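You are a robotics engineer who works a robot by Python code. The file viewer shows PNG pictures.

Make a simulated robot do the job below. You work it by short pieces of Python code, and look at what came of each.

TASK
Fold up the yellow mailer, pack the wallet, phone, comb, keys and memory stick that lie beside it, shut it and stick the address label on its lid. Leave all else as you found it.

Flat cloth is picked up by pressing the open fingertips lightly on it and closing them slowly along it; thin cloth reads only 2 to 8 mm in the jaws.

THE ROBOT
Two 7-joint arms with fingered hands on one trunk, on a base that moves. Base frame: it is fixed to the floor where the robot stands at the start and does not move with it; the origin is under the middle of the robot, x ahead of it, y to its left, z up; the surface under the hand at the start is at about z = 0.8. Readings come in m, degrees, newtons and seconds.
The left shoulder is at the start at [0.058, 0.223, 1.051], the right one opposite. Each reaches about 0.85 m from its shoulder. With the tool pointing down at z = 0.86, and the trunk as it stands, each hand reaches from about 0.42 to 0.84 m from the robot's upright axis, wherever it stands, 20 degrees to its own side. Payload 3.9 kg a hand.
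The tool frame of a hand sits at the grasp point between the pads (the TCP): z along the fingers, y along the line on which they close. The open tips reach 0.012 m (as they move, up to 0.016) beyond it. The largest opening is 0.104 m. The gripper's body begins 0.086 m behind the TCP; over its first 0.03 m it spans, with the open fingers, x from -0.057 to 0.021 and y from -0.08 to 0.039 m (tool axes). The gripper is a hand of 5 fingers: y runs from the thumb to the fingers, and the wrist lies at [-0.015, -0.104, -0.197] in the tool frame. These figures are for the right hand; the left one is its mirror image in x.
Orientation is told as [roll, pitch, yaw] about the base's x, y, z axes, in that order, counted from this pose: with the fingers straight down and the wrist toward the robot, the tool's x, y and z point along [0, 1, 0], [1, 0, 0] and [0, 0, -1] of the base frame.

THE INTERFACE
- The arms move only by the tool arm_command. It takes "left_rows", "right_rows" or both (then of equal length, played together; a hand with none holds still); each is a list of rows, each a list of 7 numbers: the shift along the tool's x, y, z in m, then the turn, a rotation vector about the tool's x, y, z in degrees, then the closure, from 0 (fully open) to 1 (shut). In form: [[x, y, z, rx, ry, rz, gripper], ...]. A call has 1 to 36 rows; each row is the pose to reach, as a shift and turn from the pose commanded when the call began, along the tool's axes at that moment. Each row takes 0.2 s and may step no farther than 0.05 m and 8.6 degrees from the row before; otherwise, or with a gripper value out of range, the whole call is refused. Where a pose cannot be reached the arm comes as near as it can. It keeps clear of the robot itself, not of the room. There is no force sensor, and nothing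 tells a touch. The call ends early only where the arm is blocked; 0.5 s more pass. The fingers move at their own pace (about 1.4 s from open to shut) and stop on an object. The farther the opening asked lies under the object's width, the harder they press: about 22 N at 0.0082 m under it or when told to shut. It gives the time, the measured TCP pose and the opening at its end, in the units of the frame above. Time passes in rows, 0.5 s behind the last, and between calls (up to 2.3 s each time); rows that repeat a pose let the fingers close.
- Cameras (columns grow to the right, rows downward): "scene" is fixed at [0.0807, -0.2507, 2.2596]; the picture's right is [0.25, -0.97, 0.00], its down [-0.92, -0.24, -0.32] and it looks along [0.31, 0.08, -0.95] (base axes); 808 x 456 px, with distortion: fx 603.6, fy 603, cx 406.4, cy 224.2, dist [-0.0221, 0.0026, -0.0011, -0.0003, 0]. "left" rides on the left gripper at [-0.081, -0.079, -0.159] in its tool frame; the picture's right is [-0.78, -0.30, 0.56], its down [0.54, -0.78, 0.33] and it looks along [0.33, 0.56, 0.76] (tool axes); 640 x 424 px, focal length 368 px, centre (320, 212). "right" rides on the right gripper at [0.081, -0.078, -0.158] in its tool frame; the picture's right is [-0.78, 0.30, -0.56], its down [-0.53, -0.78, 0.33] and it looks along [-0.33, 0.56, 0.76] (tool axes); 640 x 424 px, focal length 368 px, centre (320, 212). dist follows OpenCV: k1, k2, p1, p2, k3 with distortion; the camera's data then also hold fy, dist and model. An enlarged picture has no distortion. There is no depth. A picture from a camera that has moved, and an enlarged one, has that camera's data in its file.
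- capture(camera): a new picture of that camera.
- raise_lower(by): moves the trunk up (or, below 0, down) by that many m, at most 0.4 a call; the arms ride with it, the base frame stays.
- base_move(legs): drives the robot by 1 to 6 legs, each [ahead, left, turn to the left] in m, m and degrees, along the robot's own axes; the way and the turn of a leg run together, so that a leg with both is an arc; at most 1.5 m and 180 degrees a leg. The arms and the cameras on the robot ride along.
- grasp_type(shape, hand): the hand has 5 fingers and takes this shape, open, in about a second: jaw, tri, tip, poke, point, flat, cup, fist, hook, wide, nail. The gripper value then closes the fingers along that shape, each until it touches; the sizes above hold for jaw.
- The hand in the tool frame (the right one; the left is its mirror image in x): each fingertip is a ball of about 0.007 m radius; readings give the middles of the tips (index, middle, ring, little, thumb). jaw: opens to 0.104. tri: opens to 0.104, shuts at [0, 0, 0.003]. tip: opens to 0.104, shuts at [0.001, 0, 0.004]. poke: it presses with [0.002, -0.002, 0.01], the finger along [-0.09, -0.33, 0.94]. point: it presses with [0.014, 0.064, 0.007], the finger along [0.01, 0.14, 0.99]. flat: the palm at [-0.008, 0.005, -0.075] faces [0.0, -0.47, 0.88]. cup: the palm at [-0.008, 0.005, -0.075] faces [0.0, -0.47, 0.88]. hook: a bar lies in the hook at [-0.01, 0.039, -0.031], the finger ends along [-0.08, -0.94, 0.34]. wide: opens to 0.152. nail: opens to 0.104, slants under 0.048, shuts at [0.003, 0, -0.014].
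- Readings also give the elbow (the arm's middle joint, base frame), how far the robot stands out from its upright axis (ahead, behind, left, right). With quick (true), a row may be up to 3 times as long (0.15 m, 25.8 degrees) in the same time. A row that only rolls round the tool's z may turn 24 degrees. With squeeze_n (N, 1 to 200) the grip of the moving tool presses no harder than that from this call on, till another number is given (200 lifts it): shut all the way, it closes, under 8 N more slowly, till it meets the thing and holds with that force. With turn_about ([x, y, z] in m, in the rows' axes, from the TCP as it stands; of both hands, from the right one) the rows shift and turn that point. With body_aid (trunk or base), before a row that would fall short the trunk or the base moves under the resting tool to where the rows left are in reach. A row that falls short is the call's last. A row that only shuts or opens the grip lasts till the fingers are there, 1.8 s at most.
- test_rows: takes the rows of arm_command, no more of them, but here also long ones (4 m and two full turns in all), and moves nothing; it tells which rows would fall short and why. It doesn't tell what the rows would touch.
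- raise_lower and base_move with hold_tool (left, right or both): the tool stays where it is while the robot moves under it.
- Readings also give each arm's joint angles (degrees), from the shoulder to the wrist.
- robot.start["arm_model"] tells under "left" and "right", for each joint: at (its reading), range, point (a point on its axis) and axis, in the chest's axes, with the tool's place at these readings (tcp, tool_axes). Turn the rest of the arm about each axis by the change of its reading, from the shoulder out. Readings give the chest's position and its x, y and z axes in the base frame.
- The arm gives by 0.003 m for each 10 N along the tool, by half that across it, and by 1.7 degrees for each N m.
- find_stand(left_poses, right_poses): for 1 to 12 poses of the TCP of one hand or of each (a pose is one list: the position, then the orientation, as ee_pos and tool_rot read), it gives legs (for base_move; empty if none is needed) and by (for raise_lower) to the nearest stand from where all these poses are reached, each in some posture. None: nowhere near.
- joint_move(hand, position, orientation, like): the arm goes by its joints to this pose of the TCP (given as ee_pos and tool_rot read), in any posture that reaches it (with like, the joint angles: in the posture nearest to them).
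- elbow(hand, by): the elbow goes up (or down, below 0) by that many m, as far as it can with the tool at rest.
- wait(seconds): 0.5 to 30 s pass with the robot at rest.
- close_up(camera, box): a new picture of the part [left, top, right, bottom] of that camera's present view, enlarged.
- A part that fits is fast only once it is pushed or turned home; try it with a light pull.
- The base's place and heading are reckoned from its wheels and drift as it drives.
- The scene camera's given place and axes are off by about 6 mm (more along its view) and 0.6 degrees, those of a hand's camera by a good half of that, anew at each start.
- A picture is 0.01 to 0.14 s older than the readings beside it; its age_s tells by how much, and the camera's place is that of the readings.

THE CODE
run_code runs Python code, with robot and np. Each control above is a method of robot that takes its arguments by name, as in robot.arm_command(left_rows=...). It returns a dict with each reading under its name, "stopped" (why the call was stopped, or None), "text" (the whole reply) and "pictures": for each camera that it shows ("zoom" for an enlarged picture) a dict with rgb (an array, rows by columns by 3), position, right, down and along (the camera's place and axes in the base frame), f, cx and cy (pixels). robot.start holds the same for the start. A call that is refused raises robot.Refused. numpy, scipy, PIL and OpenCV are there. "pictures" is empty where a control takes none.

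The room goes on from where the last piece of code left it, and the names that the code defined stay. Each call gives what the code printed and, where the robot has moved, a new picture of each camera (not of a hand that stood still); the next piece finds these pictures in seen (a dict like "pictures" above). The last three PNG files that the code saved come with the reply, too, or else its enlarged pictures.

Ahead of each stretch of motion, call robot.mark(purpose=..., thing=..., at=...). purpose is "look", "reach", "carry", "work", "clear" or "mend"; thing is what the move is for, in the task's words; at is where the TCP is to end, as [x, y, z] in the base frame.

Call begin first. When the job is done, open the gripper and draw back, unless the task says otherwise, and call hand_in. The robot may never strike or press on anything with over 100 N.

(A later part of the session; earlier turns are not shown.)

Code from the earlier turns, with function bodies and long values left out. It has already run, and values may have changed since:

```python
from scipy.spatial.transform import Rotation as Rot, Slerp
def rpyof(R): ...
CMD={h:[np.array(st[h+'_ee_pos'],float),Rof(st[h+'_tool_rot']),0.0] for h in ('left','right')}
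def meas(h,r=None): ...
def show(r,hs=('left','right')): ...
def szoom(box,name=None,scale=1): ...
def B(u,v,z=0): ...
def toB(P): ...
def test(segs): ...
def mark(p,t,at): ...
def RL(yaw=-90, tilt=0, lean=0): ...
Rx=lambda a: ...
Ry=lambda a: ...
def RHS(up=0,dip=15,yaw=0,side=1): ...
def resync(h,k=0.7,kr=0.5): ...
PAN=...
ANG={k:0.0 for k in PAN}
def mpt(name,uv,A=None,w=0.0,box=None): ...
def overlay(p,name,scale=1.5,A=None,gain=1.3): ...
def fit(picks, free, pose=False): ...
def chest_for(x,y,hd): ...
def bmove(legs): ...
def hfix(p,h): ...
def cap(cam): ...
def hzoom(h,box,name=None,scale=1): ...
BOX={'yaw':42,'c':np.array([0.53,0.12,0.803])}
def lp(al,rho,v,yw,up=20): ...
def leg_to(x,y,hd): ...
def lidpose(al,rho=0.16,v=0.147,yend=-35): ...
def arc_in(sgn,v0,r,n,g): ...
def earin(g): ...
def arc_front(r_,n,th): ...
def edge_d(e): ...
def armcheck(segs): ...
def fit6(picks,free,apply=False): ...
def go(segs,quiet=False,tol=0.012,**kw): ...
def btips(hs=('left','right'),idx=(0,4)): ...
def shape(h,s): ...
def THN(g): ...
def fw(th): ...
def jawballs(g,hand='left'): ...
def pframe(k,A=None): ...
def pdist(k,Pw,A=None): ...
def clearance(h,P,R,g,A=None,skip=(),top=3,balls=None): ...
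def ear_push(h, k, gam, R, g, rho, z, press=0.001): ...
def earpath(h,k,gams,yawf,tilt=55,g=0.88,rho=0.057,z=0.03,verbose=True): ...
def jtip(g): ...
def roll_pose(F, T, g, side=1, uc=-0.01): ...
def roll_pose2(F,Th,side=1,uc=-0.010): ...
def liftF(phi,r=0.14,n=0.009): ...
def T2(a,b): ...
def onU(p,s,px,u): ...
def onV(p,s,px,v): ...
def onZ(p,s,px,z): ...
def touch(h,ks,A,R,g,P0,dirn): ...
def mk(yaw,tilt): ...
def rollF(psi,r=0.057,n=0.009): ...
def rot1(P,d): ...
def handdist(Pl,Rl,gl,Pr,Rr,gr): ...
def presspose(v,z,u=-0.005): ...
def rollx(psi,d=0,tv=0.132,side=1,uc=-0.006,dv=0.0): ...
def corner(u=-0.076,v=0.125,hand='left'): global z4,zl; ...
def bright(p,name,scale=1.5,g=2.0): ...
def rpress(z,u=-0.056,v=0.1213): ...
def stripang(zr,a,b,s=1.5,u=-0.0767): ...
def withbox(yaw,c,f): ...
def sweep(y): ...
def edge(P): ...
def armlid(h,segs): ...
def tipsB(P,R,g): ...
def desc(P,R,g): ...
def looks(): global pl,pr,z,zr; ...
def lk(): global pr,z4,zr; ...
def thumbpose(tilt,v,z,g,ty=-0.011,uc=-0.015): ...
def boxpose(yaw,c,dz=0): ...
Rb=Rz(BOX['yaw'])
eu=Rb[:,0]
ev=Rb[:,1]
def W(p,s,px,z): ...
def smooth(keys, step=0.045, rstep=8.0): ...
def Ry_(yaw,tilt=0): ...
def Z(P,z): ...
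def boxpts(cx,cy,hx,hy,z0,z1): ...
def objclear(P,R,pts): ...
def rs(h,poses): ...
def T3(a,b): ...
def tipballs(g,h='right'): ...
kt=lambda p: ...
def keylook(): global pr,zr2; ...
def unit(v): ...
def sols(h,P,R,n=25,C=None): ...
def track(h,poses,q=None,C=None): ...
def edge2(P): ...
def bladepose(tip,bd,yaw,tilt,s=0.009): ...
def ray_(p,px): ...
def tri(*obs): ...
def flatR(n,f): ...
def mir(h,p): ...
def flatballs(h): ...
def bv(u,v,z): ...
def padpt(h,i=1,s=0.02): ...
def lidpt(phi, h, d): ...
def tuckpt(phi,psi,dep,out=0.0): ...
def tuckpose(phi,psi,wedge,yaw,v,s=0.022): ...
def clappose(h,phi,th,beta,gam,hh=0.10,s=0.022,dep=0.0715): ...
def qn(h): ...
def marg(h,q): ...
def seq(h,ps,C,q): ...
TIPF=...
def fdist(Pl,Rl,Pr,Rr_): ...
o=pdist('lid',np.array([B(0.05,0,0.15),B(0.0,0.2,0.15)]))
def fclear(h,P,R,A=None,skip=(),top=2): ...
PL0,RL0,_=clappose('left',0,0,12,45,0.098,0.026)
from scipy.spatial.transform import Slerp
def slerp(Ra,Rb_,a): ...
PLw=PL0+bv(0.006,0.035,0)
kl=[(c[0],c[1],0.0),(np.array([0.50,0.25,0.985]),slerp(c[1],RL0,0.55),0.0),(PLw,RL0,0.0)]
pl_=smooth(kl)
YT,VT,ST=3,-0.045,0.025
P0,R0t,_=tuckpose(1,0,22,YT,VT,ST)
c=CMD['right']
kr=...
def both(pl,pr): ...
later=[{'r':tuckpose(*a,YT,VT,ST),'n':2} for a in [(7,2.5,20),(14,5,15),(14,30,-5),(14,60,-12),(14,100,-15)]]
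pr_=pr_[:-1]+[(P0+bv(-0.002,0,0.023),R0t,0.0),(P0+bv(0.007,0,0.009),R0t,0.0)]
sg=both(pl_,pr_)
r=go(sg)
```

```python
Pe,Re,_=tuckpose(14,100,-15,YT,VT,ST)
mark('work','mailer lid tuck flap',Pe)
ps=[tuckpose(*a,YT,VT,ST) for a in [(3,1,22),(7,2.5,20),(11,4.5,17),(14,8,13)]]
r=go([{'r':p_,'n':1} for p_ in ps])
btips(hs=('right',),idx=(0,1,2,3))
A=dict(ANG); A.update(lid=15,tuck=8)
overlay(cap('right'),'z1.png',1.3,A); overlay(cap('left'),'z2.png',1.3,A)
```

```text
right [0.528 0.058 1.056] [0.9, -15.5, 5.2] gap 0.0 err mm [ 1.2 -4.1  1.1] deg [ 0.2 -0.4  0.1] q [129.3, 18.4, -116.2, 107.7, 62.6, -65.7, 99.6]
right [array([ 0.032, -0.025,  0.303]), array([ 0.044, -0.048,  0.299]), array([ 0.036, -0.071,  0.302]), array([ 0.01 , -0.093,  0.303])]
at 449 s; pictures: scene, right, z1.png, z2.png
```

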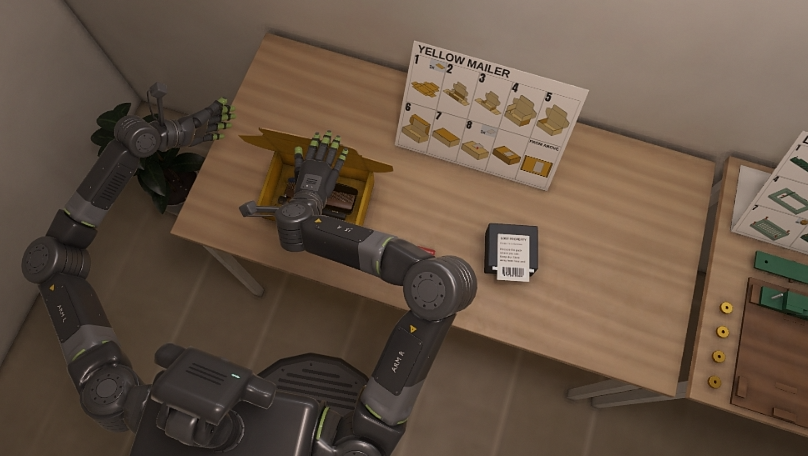

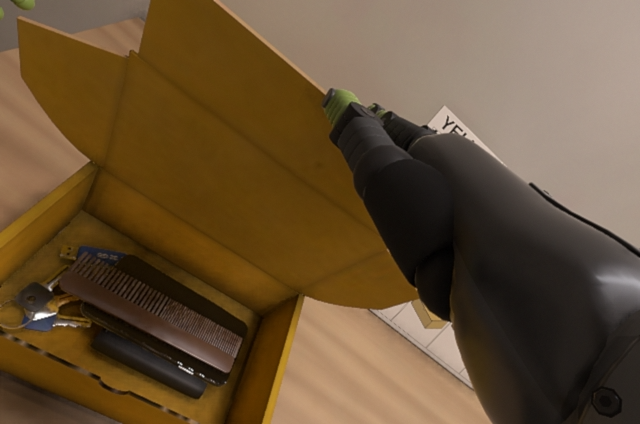

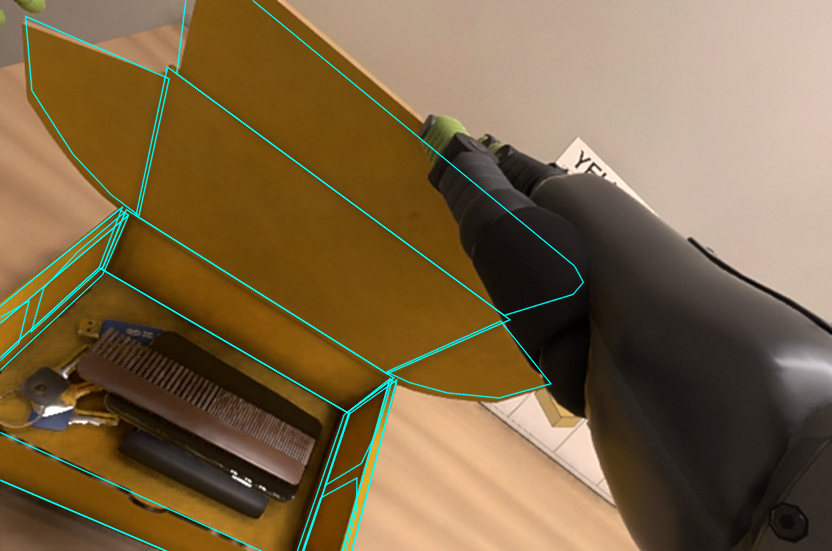

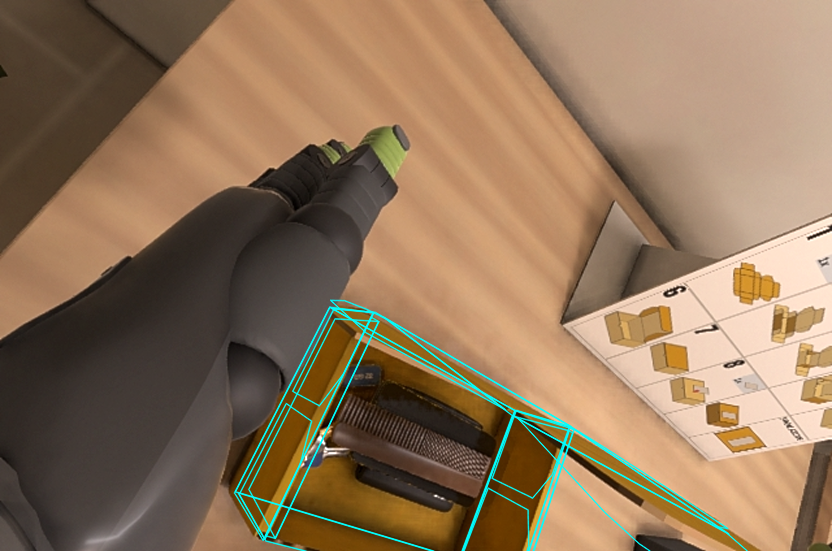

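```python
pr=cap('right'); pl=cap('left')
s=szoom([230,110,400,206],'z1.png')
z=hzoom('left',[380,280,640,424],'z2.png')
# right camera: crease's left end, and two points on the tuck's top edge
print('crease',np.round(onV(pr,1,(133,53),0.116),4))
o,d1=ray_(pr,(222,3)); o,d2=ray_(pr,(322,89))
nrm=unit(np.cross(d1,d2))
for phi in (14,15,16,17):
    best=min((abs((B(*(lambda uz:(uz[0],0.0,uz[1]))(tuckpt(phi,psi,0.0735,0.0015)))-o)@nrm),psi) for psi in np.arange(-10,20,0.5))
    print(phi,best, np.round(lidpt(phi,0.156,0.0),4))
```

```text
crease [0.053 0.116 0.225]
14 (np.float64(2.6356544598142363e-05), np.float64(1.0)) [0.044 0.23 ]
15 (np.float64(0.00012851577036096038), np.float64(-2.0)) [0.042 0.229]
16 (np.float64(5.229797905470251e-05), np.float64(-5.5)) [0.039 0.229]
17 (np.float64(0.00013181695022917826), np.float64(-9.0)) [0.036 0.228]
at 449 s; pictures: z1.png, z2.png
```

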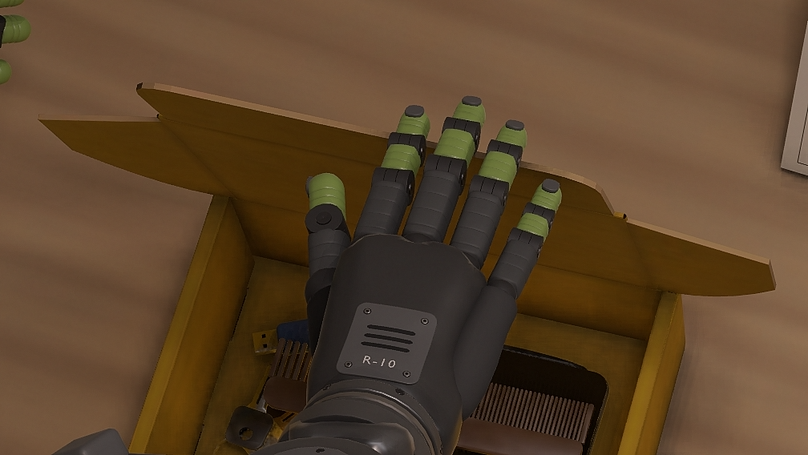

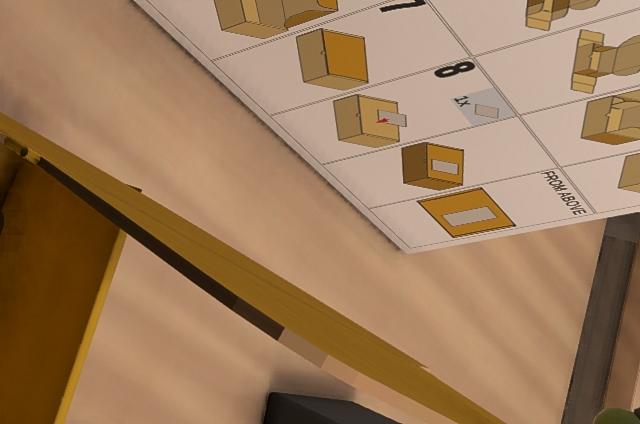

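```python
for px in [(623,217),(158,117)]: print('crease',np.round(onZ(s,1,px,0.229),4))
for px in [(250,105),(575,178),(380,135)]: print('edge',np.round(onZ(s,1,px,0.300),4))
print('left cam crease R',np.round(onV(z,1,(430,368),-0.116),4),'hinge',np.round(onV(z,1,(138,188),-0.123),4))
print('left cam crease L',np.round(onV(z,1,(38,158),0.116),4), np.round(onZ(z,1,(38,158),0.229),4))
for px in [(238,304),(281,334),(326,364)]: print('tuck side',np.round(onV(z,1,px,0.111),4),np.round(onZ(z,1,px,0.29),4))
print(r['right_fingertips'])
```

```text
crease [ 0.043 -0.117  0.229]
crease [0.045 0.114 0.229]
edge [0.028 0.05  0.3  ]
edge [ 0.025 -0.104  0.3  ]
edge [ 0.027 -0.012  0.3  ]
left cam crease R [ 0.05  -0.116  0.225] hinge [ 0.081 -0.123  0.075]
left cam crease L [0.046 0.116 0.231] [0.047 0.113 0.229]
tuck side [0.033 0.111 0.285] [0.033 0.118 0.29 ]
tuck side [0.031 0.111 0.294] [0.031 0.103 0.29 ]
tuck side [0.029 0.111 0.303] [0.03  0.085 0.29 ]
[[0.0124, 0.0966, -0.0251], [-0.0113, 0.1062, -0.0189], [-0.0335, 0.0981, -0.0243], [-0.0542, 0.0726, -0.0329], [0.0399, 0.0564, -0.0472]]
at 449 s; pictures: none, as the robot has not moved
```

```python
ST=0.016
Pm,Rm,_=tuckpose(13.3,0.5,13,YT,VT,ST)
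dP=CMD['right'][0]-Pm; print(toB(CMD['right'][0])-toB(Pm))
def tp(*a,off=None):
    P,R,g=tuckpose(*a,YT,VT,ST); return P+(dP if off is None else off),R,g
ps=[tp(*a) for a in [(18,3,11),(22,6,8),(25,10,4)]]
r=go([{'r':p_,'n':1} for p_ in ps])
btips(hs=('right',),idx=(0,1,2,3))
s=szoom([230,120,400,216],'z1.png')
z=hzoom('left',[300,220,640,424],'z2.png')
```

```text
[-0.003  0.    -0.006]
right [0.481 0.055 1.023] [0.6, -24.5, 5.3] gap 0.0 err mm [ 0.9 -4.5  1.1] deg [ 0.4 -0.4  0.1] q [128.7, 16.1, -119.4, 122.8, 46.9, -76.2, 119.2]
right [array([-0.024, -0.026,  0.283]), array([-0.012, -0.048,  0.281]), array([-0.021, -0.07 ,  0.283]), array([-0.046, -0.093,  0.279])]
at 450 s; pictures: scene, right, z1.png, z2.png
```

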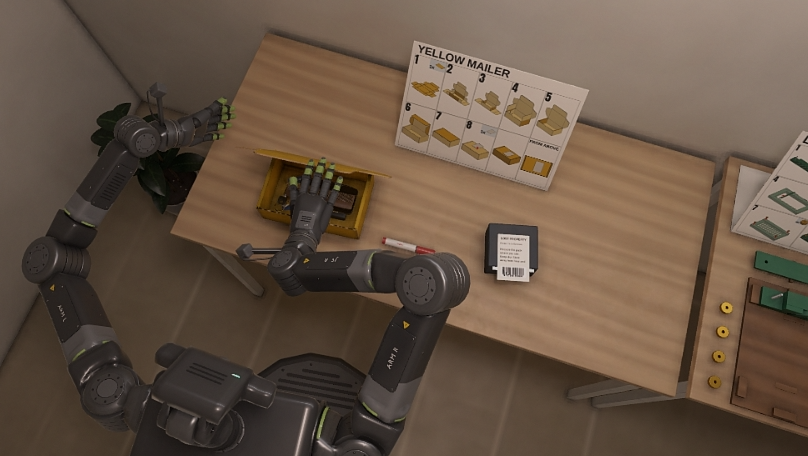

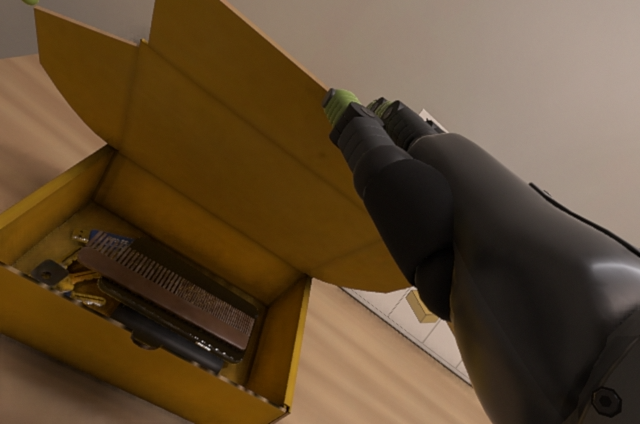

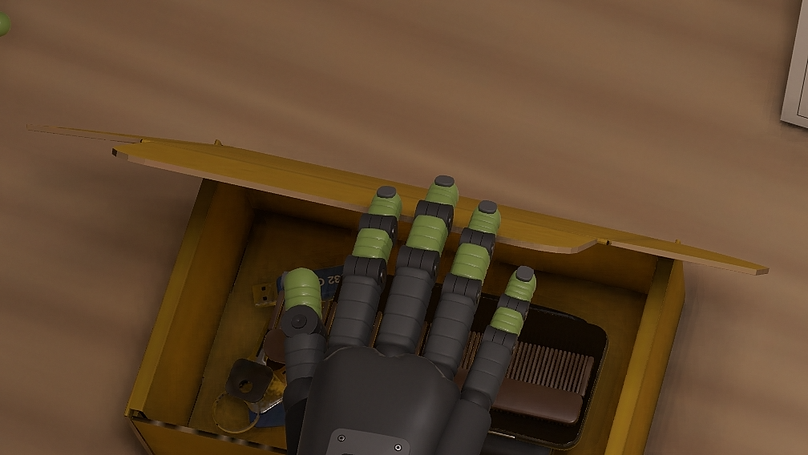

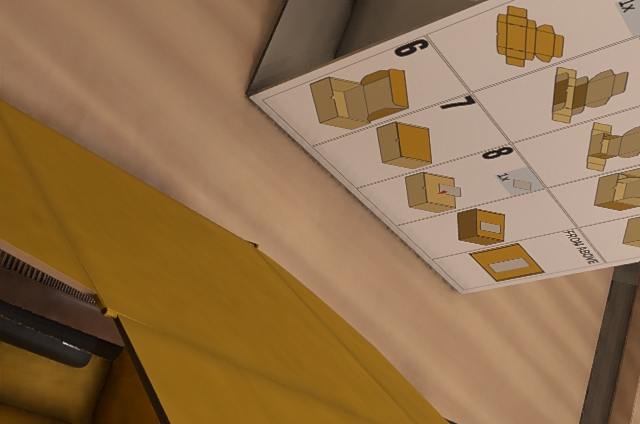

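```python
for px in [(603,242),(142,140)]: print('crease',np.round(onZ(s,1,px,0.218),4))
for px in [(200,176),(545,249),(340,205)]: print('edge',np.round(onZ(s,1,px,0.280),4))
print('left cam crease L',np.round(onV(z,1,(110,313),0.116),4), np.round(onZ(z,1,(110,313),0.218),4))
print('tuck side',np.round(onV(z,1,(165,420),0.111),4),np.round(onV(z,1,(118,320),0.111),4))
print(r['right_fingertips'])
def solve_lt(u,zz):
    from scipy.optimize import least_squares
    return least_squares(lambda x:np.array(tuckpt(x[0],x[1],0.0735))-[u,zz],[20,15]).x
```

```text
crease [ 0.009 -0.115  0.218]
crease [0.012 0.115 0.218]
edge [-0.026  0.061  0.28 ]
edge [-0.026 -0.101  0.28 ]
edge [-0.025 -0.005  0.28 ]
left cam crease L [0.012 0.116 0.218] [0.012 0.116 0.218]
tuck side [-0.006  0.111  0.247] [0.011 0.111 0.217]
[[0.0122, 0.097, -0.0255], [-0.0112, 0.1062, -0.0191], [-0.0324, 0.0976, -0.0258], [-0.0542, 0.0726, -0.0329], [0.0399, 0.0564, -0.0472]]
at 450 s; pictures: none, as the robot has not moved
```

```python
ps=[tp(*a) for a in [(24.5,18,0),(23.5,28,-4),(22.5,38,-9)]]
r=go([{'r':p_,'n':1} for p_ in ps])
btips(hs=('right',),idx=(0,1,2,3))
s=szoom([230,120,400,216],'z1.png')
z=hzoom('left',[300,220,640,424],'z2.png')
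print(r['right_fingertips'])
```

```text
right [0.481 0.058 0.995] [0.1, -38.9, 5.6] gap 0.0 err mm [ 2.3 -1.9  9.4] deg [ 0.7 -1.7  0.3] q [118.2, 11.0, -124.5, 126.2, 25.1, -93.5, 129.9]
right [array([-0.042, -0.025,  0.273]), array([-0.03 , -0.046,  0.274]), array([-0.038, -0.069,  0.273]), array([-0.061, -0.09 ,  0.264])]
[[0.0108, 0.0965, -0.0253], [-0.0112, 0.1062, -0.0191], [-0.0331, 0.0981, -0.0244], [-0.0537, 0.0741, -0.0326], [0.0399, 0.0564, -0.0472]]
at 451 s; pictures: scene, right, z1.png, z2.png
```

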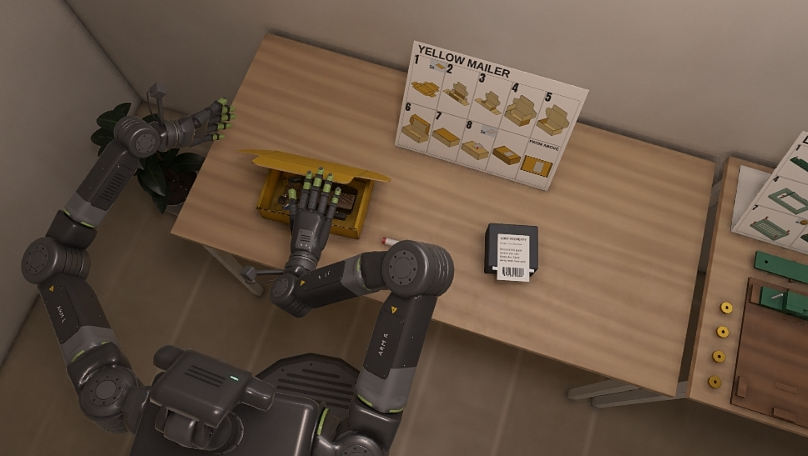

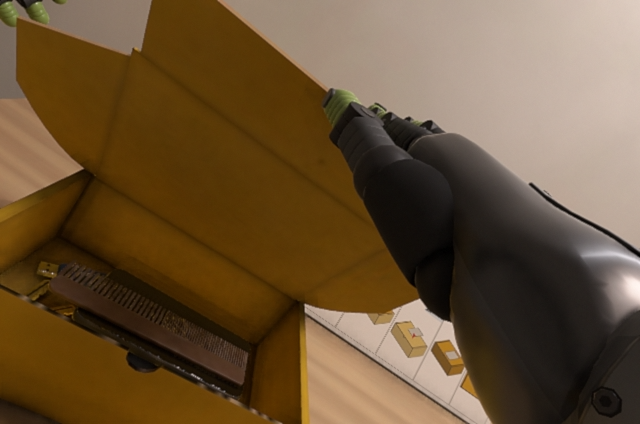

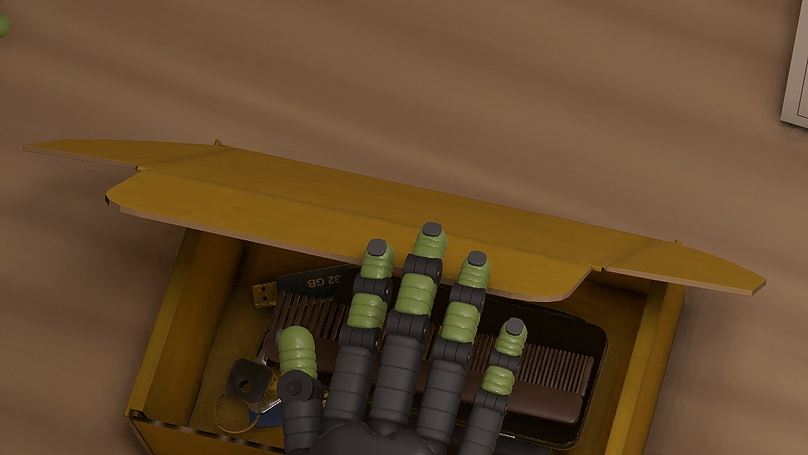

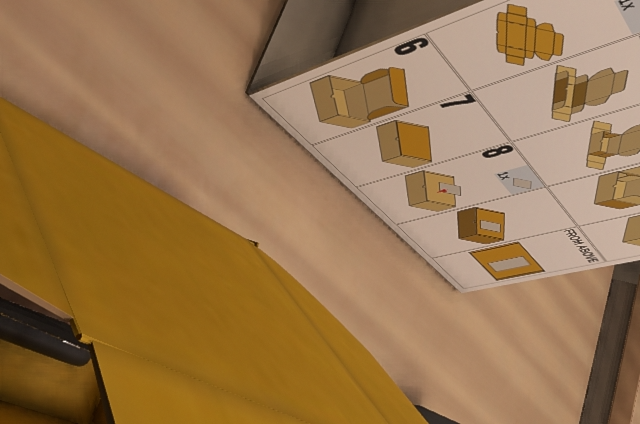

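```python
print('left cam crease L',np.round(onV(z,1,(84,337),0.116),4), np.round(onZ(z,1,(84,337),0.213),4))
print('tuck side',np.round(onV(z,1,(112,420),0.111),4),np.round(onV(z,1,(92,344),0.111),4))
for px in [(597,268),(137,167)]: print('crease',np.round(onZ(s,1,px,0.213),4))
for zz in (0.26,0.265,0.27):
    print('edge',zz,np.round(onZ(s,1,(200,225),zz),4),np.round(onZ(s,1,(545,300),zz),4))
print(np.round(tuckpt(22.5,38,0.0735),4), r['right_elbow'], r['stopped'])
```

```text
left cam crease L [0.001 0.116 0.21 ] [0.002 0.119 0.213]
tuck side [-0.015  0.111  0.229] [0.    0.111 0.209]
crease [-0.002 -0.115  0.213]
crease [0.    0.114 0.213]
edge 0.26 [-0.041  0.061  0.26 ] [-0.042 -0.104  0.26 ]
edge 0.265 [-0.043  0.059  0.265] [-0.044 -0.104  0.265]
edge 0.27 [-0.045  0.057  0.27 ] [-0.046 -0.105  0.27 ]
[-0.042  0.259] [0.3473, -0.2116, 1.2625] None
at 451 s; pictures: none, as the robot has not moved
```

```python
pr=cap('right')
Pm,Rm=meas('right',r)
print('cam now',np.round(pr['position'],4),'from reading',np.round(Pm+Rm@np.array([0.081,-0.078,-0.158]),4),'cmd',np.round(CMD['right'][0]+CMD['right'][1]@np.array([0.081,-0.078,-0.158]),4))
A=dict(ANG); A.update(lid=32.5,tuck=6)
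overlay(pr,'z1.png',1.4,A); overlay(cap('left'),'z2.png',1.4,A)
s=szoom([230,120,400,250],'z0.png'); overlay(s,'z3.png',1.1,A)
print(r['text'][:600])
```

```text
cam now [0.311 0.119 1.068] from reading [0.314 0.123 1.069] cmd [0.314 0.126 1.064]
t: 451.1
left_ee_pos: [0.6137, 0.2719, 1.031]
left_tool_rot: [-64.5, 38.6, 27.6]
left_finger_gap: 0.0
left_shape: flat
left_fingertips: [[-0.0117, 0.0951, -0.0249], [0.0103, 0.1057, -0.0182], [0.0318, 0.0985, -0.0237], [0.0549, 0.0757, -0.0365], [-0.0408, 0.0575, -0.0468]]
left_joint angles: [77.6, 47.3, -60.7, 77.2, 95.4, -58.1, 86.6]
left_elbow: [0.2121, 0.5009, 1.0853]
right_ee_pos: [0.4807, 0.0579, 0.9953]
right_tool_rot: [0.1, -38.9, 5.6]
right_finger_gap: 0.0
right_shape: flat
right_fingertips: [[0.0108, 0.0965, -0.0253], [-0.0112, 0.1062, -0.0191], [-0.0331, 0.0981, -0.0244], [-0.0537,
at 451 s; pictures: z2.png, z0.png, z3.png
```

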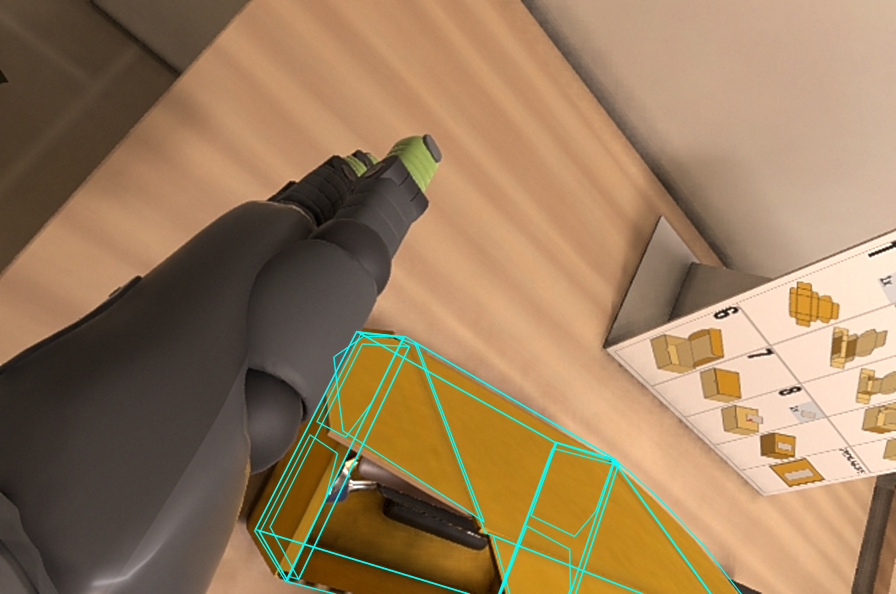

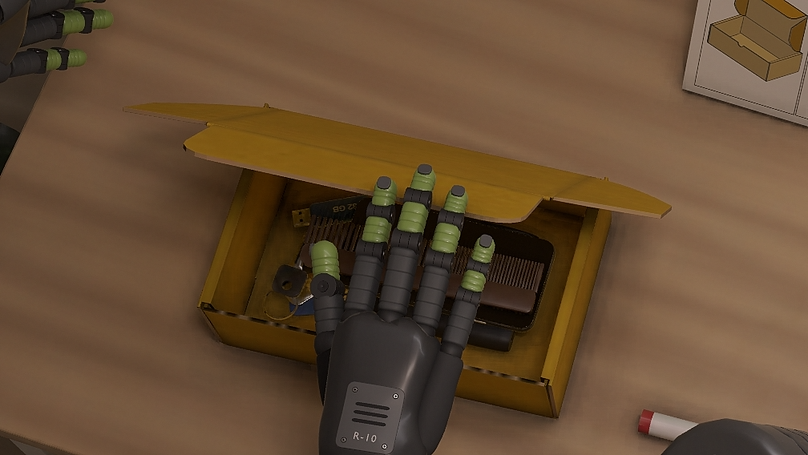

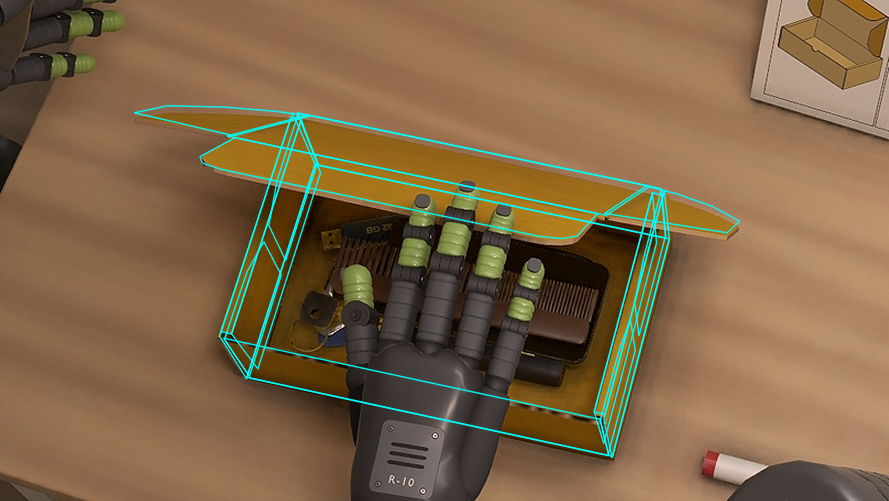

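```python
A=dict(ANG); A.update(lid=32.5,tuck=6)
def tippose(h,p,R,i=1): return p-R@mir(h,TIPF[i])
def palmdown(yaw,pitch=0,roll=0):
    a=np.radians(yaw);b=np.radians(pitch)
    f=bv(np.cos(a)*np.cos(b),np.sin(a)*np.cos(b),-np.sin(b)); n=bv(-np.cos(a)*np.sin(b),-np.sin(a)*np.sin(b),-np.cos(b))
    n=Rot.from_rotvec(f*np.radians(roll)).apply(n)
    return flatR(n,f)
Ran=palmdown(-42,5)
u,zz=lidpt(31.5,0.122,0.0015+0.0073)
Pan=tippose('left',B(u,-0.012,zz),Ran)
print(u,zz,fclear('left',Pan,Ran,A,top=3),fdist(Pan,Ran,*meas('right')))
c=CMD['left']
kl=[(c[0],c[1],0.0),(tippose('left',B(-0.005,0.255,0.18),slerp(c[1],Ran,0.45)),slerp(c[1],Ran,0.45),0.0),
    (tippose('left',B(-0.065,0.13,0.178),slerp(c[1],Ran,0.9)),slerp(c[1],Ran,0.9),0.0),(Pan+bv(-0.045,0.03,-0.002),Ran,0.0),(Pan+bv(-0.018,0,0),Ran,0.0)]
pl_=smooth(kl)
for P,R,g in pl_: print(np.round(toB(P),3),fclear('left',P,R,A),fdist(P,R,*meas('right')))
test(rs('l',pl_)+[{'l':(Pan+bv(0.02,0,0.01),Ran,0.0),'n':2}])
print(seq('left',pl_,None,qn('left')))
```

```text
0.010751941658338244 0.1779241126816989 [(-8.7, 'lid', 'f2_0'), (14.9, 'tuck', 'f2_3'), (42.4, 'flL', 'b')] (29, 'cam', 'cam')
[0.013 0.184 0.219] [(54.7, 'flL', 'f3_0'), (120.0, 'lid', 'f1_0')] (249, 'f4_7', 'f4_0')
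[-0.016  0.197  0.212] [(62.1, 'flL', 'f1_0'), (124.6, 'lid', 'f0_0')] (249, 'f4_5', 'f4_0')
[-0.042  0.209  0.205] [(60.9, 'flL', 'f0_0'), (122.1, 'lid', 'f4_0')] (246, 'f4_3', 'f4_0')
[-0.066  0.217  0.198] [(58.2, 'flL', 'f0_0'), (121.0, 'lid', 'f4_0')] (240, 'f4_0', 'f4_0')
[-0.086  0.223  0.191] [(56.8, 'flL', 'f0_0'), (120.2, 'tuck', 'f4_0')] (231, 'f4_0', 'f4_0')
[-0.102  0.227  0.184] [(56.0, 'flL', 'f0_0'), (116.2, 'tuck', 'f4_0')] (222, 'f4_0', 'f4_0')
[-0.112  0.228  0.176] [(54.1, 'flL', 'f0_0'), (111.2, 'tuck', 'f4_0')] (212, 'f4_0', 'f4_0')
[-0.121  0.225  0.167] [(51.7, 'flL', 'f0_0'), (105.5, 'tuck', 'f4_0')] (201, 'f4_0', 'f4_0')
[-0.13   0.22   0.158] [(47.8, 'flL', 'f1_0'), (96.2, 'lid', 'f0_0')] (187, 'f4_0', 'f4_0')
[-0.137  0.212  0.149] [(44.3, 'flL', 'f1_0'), (86.7, 'lid', 'f0_0')] (174, 'f4_0', 'f4_0')
[-0.143  0.202  0.14 ] [(47.6, 'flL', 'f1_0'), (79.4, 'lid', 'f0_0')] (160, 'f4_0', 'f4_0')
[-0.148  0.189  0.132] [(54.8, 'flL', 'f1_0'), (70.8, 'lid', 'f1_0')] (146, 'cam', 'cam')
[-0.151  0.175  0.126] [(59.6, 'flL', 'f2_0'), (65.1, 'lid', 'f1_0')] (131, 'cam', 'cam')
[-0.149  0.154  0.122] [(59.9, 'flL', 'f2_0'), (62.4, 'lid', 'f2_0')] (112, 'f0_0', 'f4_0')
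[-0.132  0.113  0.118] [(48.0, 'lid', 'f2_0'), (48.2, 'tuck', 'f2_0')] (73, 'cam', 'cam')
[-0.11   0.071  0.117] [(31.2, 'lid', 'f2_0'), (33.6, 'tuck', 'f2_0')] (36, 'cam', 'cam')
[-0.082  0.04   0.119] [(6.6, 'lid', 'f2_0'), (20.1, 'tuck', 'f2_1')] (18, 'cam', 'cam')
19 rows: every row is in reach
left fingertips at the last pose, as now bent (base frame): [[0.585, 0.081, 0.993], [0.608, 0.09, 0.991], [0.615, 0.113, 0.993], [0.61, 0.147, 0.995], [0.533, 0.087, 0.998]]
([(0, 59), (0, 54), (0, 49), (0, 44), (0, 40), (0, 37), (0, 35), (0, 33), (0, 30), (0, 28), (0, 25), (0, 23), (0, 21), (0, 20), (0, 21), (0, 24), (0, 30)], array([ 60.28 ,  46.263, -63.19 , 114.01 ,  49.291, -42.96 ,  23.408]), array([0.187, 0.495, 1.015]))
at 451 s; pictures: scene
```

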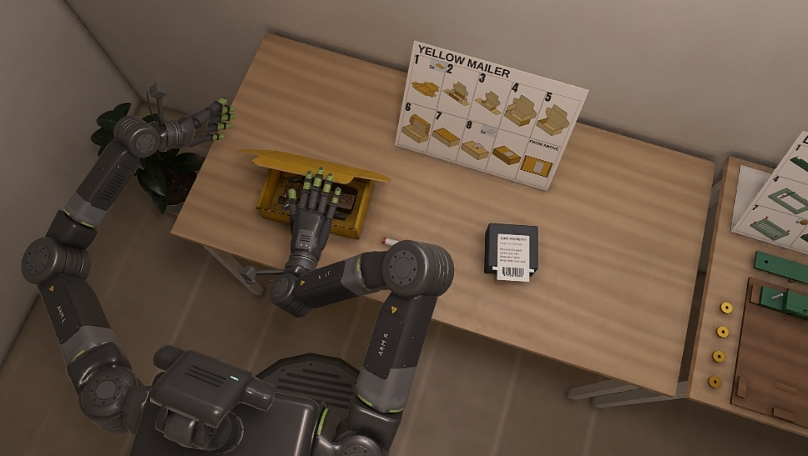

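```python
Ran=palmdown(-52,8,0)
def anvil(phi,hh=0.122,v=-0.012,R=None):
    R=Ran if R is None else R
    u,zz=lidpt(phi,hh,0.0088); P=tippose('left',B(u,v,zz),R)
    A_=dict(ANG);A_.update(lid=phi+1,tuck=6)
    d=[x for x in fclear('left',P,R,A_,top=5) if x[1]=='lid'][0]
    a=np.radians(phi); return P+bv(np.cos(a),0,np.sin(a))*d[0]/1000,d
for roll in (0,10,-10):
    Ran=palmdown(-52,8,roll)
    for phi,psi,w in [(31.5,None,0),(22.5,38,-9),(21,55,-14),(20,70,-16)]:
        P,d=anvil(phi); pr__=meas('right') if psi is None else tp(phi,psi,w)[:2]
        A_=dict(ANG);A_.update(lid=phi+1,tuck=psi or 6)
        print(roll,phi,d,fdist(P,Ran,*pr__),fclear('left',P,Ran,A_,skip=('lid',)))
```

```text
0 31.5 (-8.8, 'lid', 'f3_0') (53, 'b', 'f4_0') [(11.9, 'tuck', 'b'), (28.6, 'flL', 'b')]
0 22.5 (-8.3, 'lid', 'f3_0') (38, 'f4_3', 'f4_0') [(1.4, 'tuck', 'b'), (32.9, 'flL', 'b')]
0 21 (-8.2, 'lid', 'f3_0') (24, 'f4_3', 'f4_0') [(-10.8, 'tuck', 'b'), (33.6, 'flL', 'b')]
0 20 (-8.2, 'lid', 'f3_0') (15, 'f4_2', 'f4_0') [(-22.9, 'tuck', 'b'), (34.1, 'flL', 'b')]
10 31.5 (-9.4, 'lid', 'f3_1') (53, 'b', 'f4_0') [(9.7, 'tuck', 'f3_3'), (33.5, 'flL', 'b')]
10 22.5 (-10.6, 'lid', 'f3_1') (42, 'b', 'f4_0') [(0.7, 'tuck', 'b'), (39.1, 'flL', 'f3_6')]
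10 21 (-10.4, 'lid', 'f3_1') (29, 'f4_3', 'f4_0') [(-13.3, 'tuck', 'b'), (39.6, 'flL', 'f3_6')]
10 20 (-10.2, 'lid', 'f3_1') (17, 'f4_2', 'f4_0') [(-22.9, 'tuck', 'b'), (39.8, 'flL', 'f3_6')]
-10 31.5 (-9.9, 'lid', 'f2_0') (50, 'f4_2', 'f4_0') [(14.5, 'tuck', 'b'), (26.1, 'flL', 'b')]
-10 22.5 (-9.7, 'lid', 'f2_0') (32, 'f4_3', 'f4_0') [(6.0, 'tuck', 'b'), (30.8, 'flL', 'b')]
-10 21 (-9.5, 'lid', 'f2_0') (19, 'f4_2', 'f4_0') [(-5.4, 'tuck', 'b'), (31.5, 'flL', 'b')]
-10 20 (-9.4, 'lid', 'f2_0') (14, 'f4_2', 'f4_0') [(-21.1, 'tuck', 'b'), (31.9, 'flL', 'b')]
at 451 s; pictures: none, as the robot has not moved
```

```python
Ran=palmdown(-50,-12,-6)
for phi,psi,w in [(31.5,None,0),(22.5,38,-9),(21,55,-14),(20,70,-16)]:
    P,d=anvil(phi,0.120,-0.018); pr__=meas('right') if psi is None else tp(phi,psi,w)[:2]
    A_=dict(ANG);A_.update(lid=phi+1,tuck=psi or 6)
    print(phi,d,fdist(P,Ran,*pr__),fclear('left',P,Ran,A_,skip=('lid',),top=3))
Pan,_=anvil(31.5,0.120,-0.018)
c=CMD['left']
R1=slerp(c[1],Ran,0.4);R2=slerp(c[1],Ran,0.88)
kl=[(c[0],c[1],0.0),(tippose('left',B(-0.005,0.255,0.18),R1),R1,0.0),
    (tippose('left',B(-0.07,0.135,0.172),R2),R2,0.0),(Pan+bv(-0.04,0.04,-0.004),Ran,0.0),(Pan+bv(-0.008,0,-0.002),Ran,0.0)]
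pl_=smooth(kl)
for P,R,g in pl_: print(np.round(toB(P),3),fclear('left',P,R,A),fdist(P,R,*meas('right')))
test(rs('l',pl_)+[{'l':(anvil(21,0.12,-0.018)[0],Ran,0.0),'n':2}])
print(seq('left',pl_,None,qn('left')))
```

```text
31.5 (-8.9, 'lid', 'f2_0') (81, 'f4_1', 'f4_0') [(29.8, 'tuck', 'f1_0'), (45.8, 'flL', 'b'), (51.3, 'outL', 'b')]
22.5 (-10.1, 'lid', 'f2_0') (63, 'f4_2', 'f4_0') [(30.4, 'tuck', 'f1_0'), (49.7, 'flL', 'b'), (60.8, 'outL', 'b')]
21 (-10.3, 'lid', 'f2_0') (43, 'f4_2', 'f4_0') [(30.5, 'tuck', 'f1_0'), (50.3, 'flL', 'b'), (62.3, 'outL', 'b')]
20 (-10.2, 'lid', 'f2_0') (27, 'f4_2', 'f4_0') [(20.8, 'tuck', 'b'), (50.4, 'flL', 'b'), (63.3, 'outL', 'b')]
[0.01  0.183 0.219] [(53.1, 'flL', 'f3_0'), (118.3, 'lid', 'f1_0')] (248, 'f4_7', 'f4_0')
[-0.023  0.196  0.212] [(58.7, 'flL', 'f1_0'), (122.2, 'lid', 'f0_0')] (247, 'f4_4', 'f4_0')
[-0.052  0.207  0.204] [(57.2, 'flL', 'f0_0'), (121.9, 'lid', 'f4_0')] (243, 'f4_2', 'f4_0')
[-0.077  0.214  0.196] [(56.3, 'flL', 'f0_0'), (123.9, 'lid', 'f4_0')] (237, 'f4_0', 'f4_0')
[-0.096  0.219  0.188] [(57.7, 'flL', 'f0_0'), (122.9, 'tuck', 'f4_0')] (229, 'f4_0', 'f4_0')
[-0.108  0.221  0.179] [(57.8, 'flL', 'f0_0'), (119.3, 'lid', 'f0_0')] (222, 'f4_0', 'f4_0')
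[-0.116  0.22   0.168] [(55.9, 'flL', 'f0_0'), (112.5, 'lid', 'f0_0')] (213, 'f4_0', 'f4_0')
[-0.124  0.216  0.157] [(51.1, 'flL', 'f1_0'), (104.2, 'lid', 'f0_0')] (202, 'f4_0', 'f4_0')
[-0.131  0.21   0.144] [(46.4, 'flL', 'f1_0'), (95.7, 'lid', 'f0_0')] (191, 'f4_0', 'f4_0')
[-0.136  0.201  0.131] [(46.4, 'flL', 'f1_0'), (88.5, 'lid', 'f0_0')] (180, 'f4_0', 'f4_0')
[-0.141  0.19   0.119] [(53.0, 'flL', 'f1_0'), (81.0, 'lid', 'f1_0')] (169, 'f4_0', 'f4_0')
[-0.144  0.178  0.109] [(60.6, 'flL', 'f2_0'), (74.2, 'lid', 'f1_0')] (153, 'f0_0', 'f4_0')
[-0.146  0.163  0.1  ] [(66.8, 'flL', 'f2_0'), (72.7, 'lid', 'f1_0')] (136, 'f0_0', 'f4_0')
[-0.138  0.138  0.094] [(64.8, 'flL', 'f2_0'), (66.3, 'lid', 'f2_0')] (115, 'f0_0', 'f4_0')
[-0.115  0.095  0.088] [(50.3, 'lid', 'f2_0'), (53.5, 'tuck', 'f2_0')] (91, 'f0_0', 'f4_0')
[-0.089  0.056  0.086] [(31.9, 'lid', 'f2_0'), (41.2, 'tuck', 'f2_0')] (85, 'f4_0', 'f4_2')
[-0.062  0.023  0.088] [(7.9, 'lid', 'f2_0'), (31.9, 'tuck', 'f1_0')] (82, 'f4_1', 'f4_1')
19 rows: every row is in reach
left fingertips at the last pose, as now bent (base frame): [[0.575, 0.078, 0.988], [0.599, 0.084, 0.987], [0.609, 0.106, 0.984], [0.61, 0.139, 0.976], [0.523, 0.092, 0.982]]
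([(0, 59), (0, 51), (0, 45), (0, 40), (0, 37), (0, 35), (0, 34), (0, 33), (0, 32), (0, 31), (0, 31), (0, 30), (0, 30), (0, 31), (0, 33), (0, 38), (0, 43)], array([ 52.615,  45.975, -65.293, 101.319,  87.547, -12.93 , -20.388]), array([0.17 , 0.492, 0.988]))
at 451 s; pictures: scene
```

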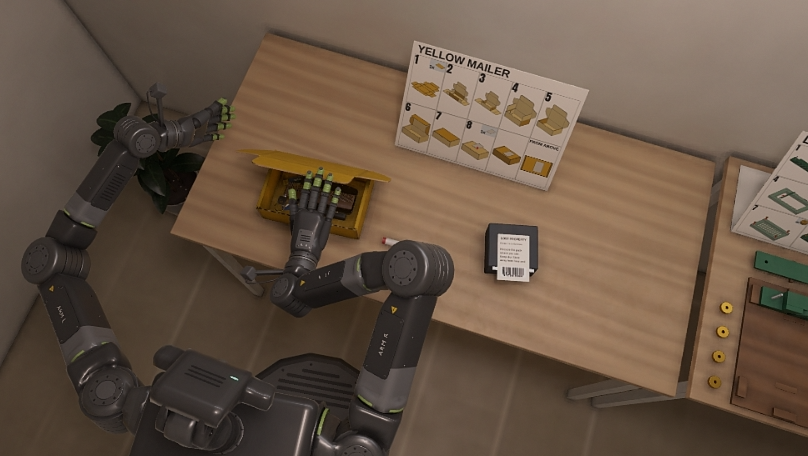

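```python
mark('reach','mailer lid',Pan)
r=go(rs('l',pl_))
P2,_=anvil(22,0.120,-0.018)
mark('work','mailer lid tuck flap',P2)
r=go([{'l':(anvil(28,0.120,-0.018)[0],Ran,0.0),'n':1},{'l':(anvil(25,0.120,-0.018)[0],Ran,0.0),'n':1},{'l':(P2,Ran,0.0),'n':1}])
show(r)
btips(idx=(0,1,2,3))
s=szoom([230,120,400,250],'z1.png')
```

```text
left [0.517 0.122 0.89 ] [-7.5, -39.7, -43.8] gap 0.0 err mm [ 0.3  0.4 -0.8] deg [0.2 0.1 0.2] q [57.5, 47.7, -71.7, 102.0, 88.3, -9.3, -18.2]
left [0.539 0.122 0.904] [-7.6, -39.6, -44.1] gap 0.0 err mm [-1.1 -0.3 -0.3] deg [ 0.3  0.2 -0.2] q [58.8, 45.3, -69.0, 98.2, 95.4, -13.1, -24.7]
left [0.539 0.122 0.904] [-7.6, -39.6, -44.1] gap 0.0 err mm [-1.1 -0.3 -0.3] deg [ 0.3  0.2 -0.2] q [58.8, 45.3, -69.0, 98.2, 95.4, -13.1, -24.7]
right [0.482 0.055 0.988] [-0.4, -37.0, 5.9] gap 0.0002 err mm [ 3.2 -4.5  2. ] deg [0.1 0.1 0.2] q [118.5, 11.4, -124.1, 125.9, 26.7, -92.0, 128.8]
left [array([-0.007, -0.024,  0.182]), array([ 0.018, -0.019,  0.181]), array([0.028, 0.001, 0.175]), array([0.03 , 0.035, 0.17 ])]
right [array([-0.038, -0.026,  0.263]), array([-0.027, -0.047,  0.266]), array([-0.035, -0.07 ,  0.266]), array([-0.058, -0.093,  0.26 ])]
at 457 s; pictures: scene, right, left, z1.png
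```

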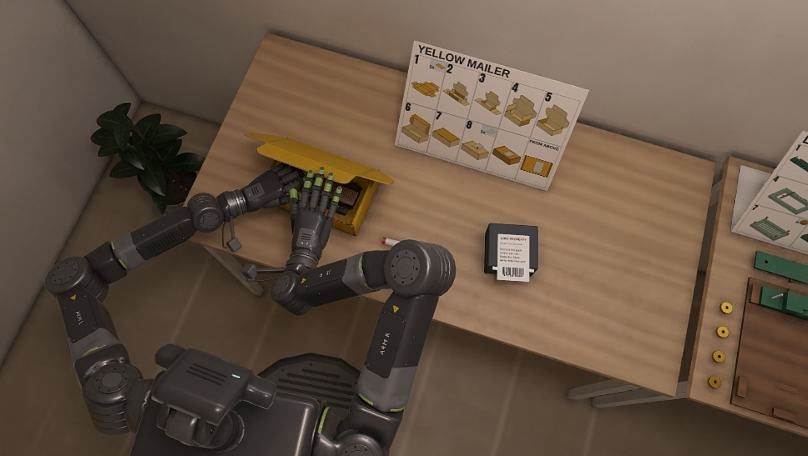

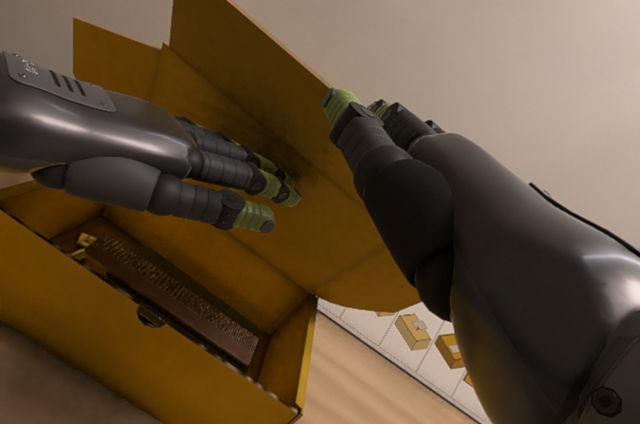

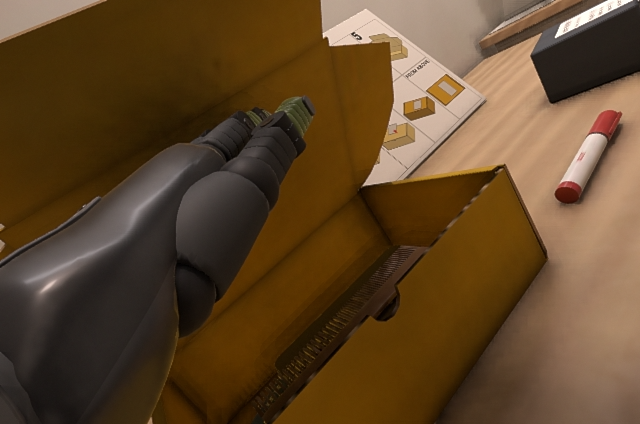

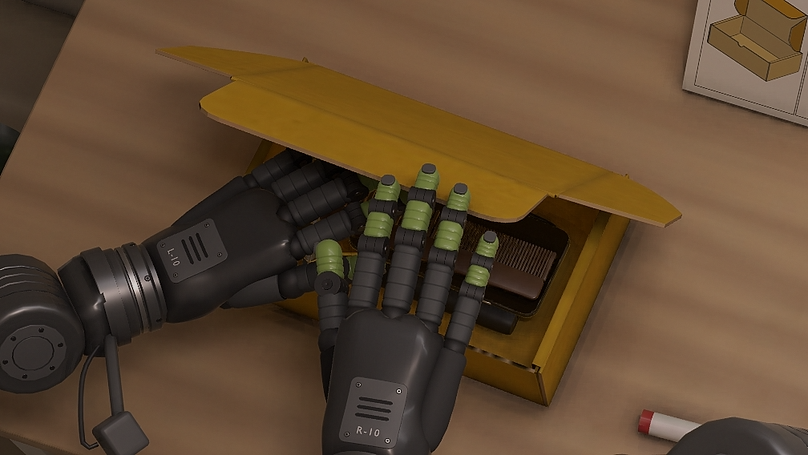

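```python
from scipy.optimize import least_squares
OFFS=np.array([0.0015,0.002,0.0])
def isscene(p): return p['position'][2]>2
def fit2(picks,free,pose=True,A0=None,apply=True,lines=()):
    A0=dict(ANG if A0 is None else A0)
    def unpack(x):
        A_=dict(A0); A_.update(zip(free,x[:len(free)]))
        bx={'yaw':BOX['yaw']+(x[-3] if pose else 0),'c':BOX['c']+(np.array([x[-2],x[-1],0])/1000 if pose else 0)}
        return A_,bx
    def res(x):
        A_,bx=unpack(x); out=[]
        for p,px,pan,uv in picks:
            X=mpt(pan,uv,A_,0.0,bx)[0]; o,d=ray_(p,px)
            if isscene(p): o=o+OFFS
            e=np.cross(X-o,d); out+=list(e*1000)
        for p,px,pan,uv1,uv2 in lines:
            X=mpt(pan,[uv1,uv2],A_,0.0,bx); o,d=ray_(p,px)
            if isscene(p): o=o+OFFS
            out.append(1000*(X[0]-o)@unit(np.cross(d,X[1]-X[0])))
        return np.array(out)
    x0=[A0[k] for k in free]+([0,0,0] if pose else [])
    sol=least_squares(res,x0); A_,bx=unpack(sol.x)
    print({k:round(float(A_[k]),1) for k in free},'yaw',round(float(bx['yaw']),2),np.round(bx['c'],4),'res',np.round(np.linalg.norm(sol.fun[:3*len(picks)].reshape(-1,3),axis=1),1),np.round(sol.fun[3*len(picks):],1))
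    if apply:
        ANG.update(A_); BOX.update(bx); refresh()
def refresh():
    global eu,ev,Rb
    a=np.radians(BOX['yaw']); eu=np.array([np.cos(a),np.sin(a),0]); ev=np.array([-np.sin(a),np.cos(a),0])
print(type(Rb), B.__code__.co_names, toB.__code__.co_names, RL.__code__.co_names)
pr=cap('right'); pl=cap('left')
picks=[(s,(550,405),'base',(-0.0795,-0.125)),(s,(541,371),'front',(-0.158,-0.1235)),(s,(305,60),'back',(0.1595,0.1235)),(s,(627,176),'back',(0.1595,-0.1235)),
 (s,(555,196),'lid',(0.3155,-0.116)),(s,(233,78),'lid',(0.3155,0.116)),
 (pl,(503,167),'front',(-0.158,-0.1235)),(pl,(547,258),'base',(-0.0795,-0.125)),(pl,(326,40),'lid',(0.3155,-0.116)),(pr,(165,46),'lid',(0.3155,0.116))]
lines=[(s,(250,131),'tuck',(0.389,0.09),(0.389,-0.09)),(s,(490,219),'tuck',(0.389,0.09),(0.389,-0.09)),(pr,(240,8),'tuck',(0.389,0.09),(0.389,-0.09)),(pr,(320,80),'tuck',(0.389,0.09),(0.389,-0.09)),(pl,(50,24),'tuck',(0.389,0.09),(0.389,-0.09))]
ANG.update(lid=30,tuck=15)
fit2(picks,['lid','tuck'],lines=lines)
overlay(s,'z1.png',1.1); overlay(pr,'z2.png',1.3); overlay(pl,'z3.png',1.3)
```

```text
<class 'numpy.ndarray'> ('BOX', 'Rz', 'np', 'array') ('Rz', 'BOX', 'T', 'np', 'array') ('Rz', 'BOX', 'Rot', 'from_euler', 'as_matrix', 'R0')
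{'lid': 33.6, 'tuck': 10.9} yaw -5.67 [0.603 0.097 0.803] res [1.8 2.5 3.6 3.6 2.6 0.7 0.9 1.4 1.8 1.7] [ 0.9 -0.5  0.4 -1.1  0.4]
at 457 s; pictures: z1.png, z2.png, z3.png
```

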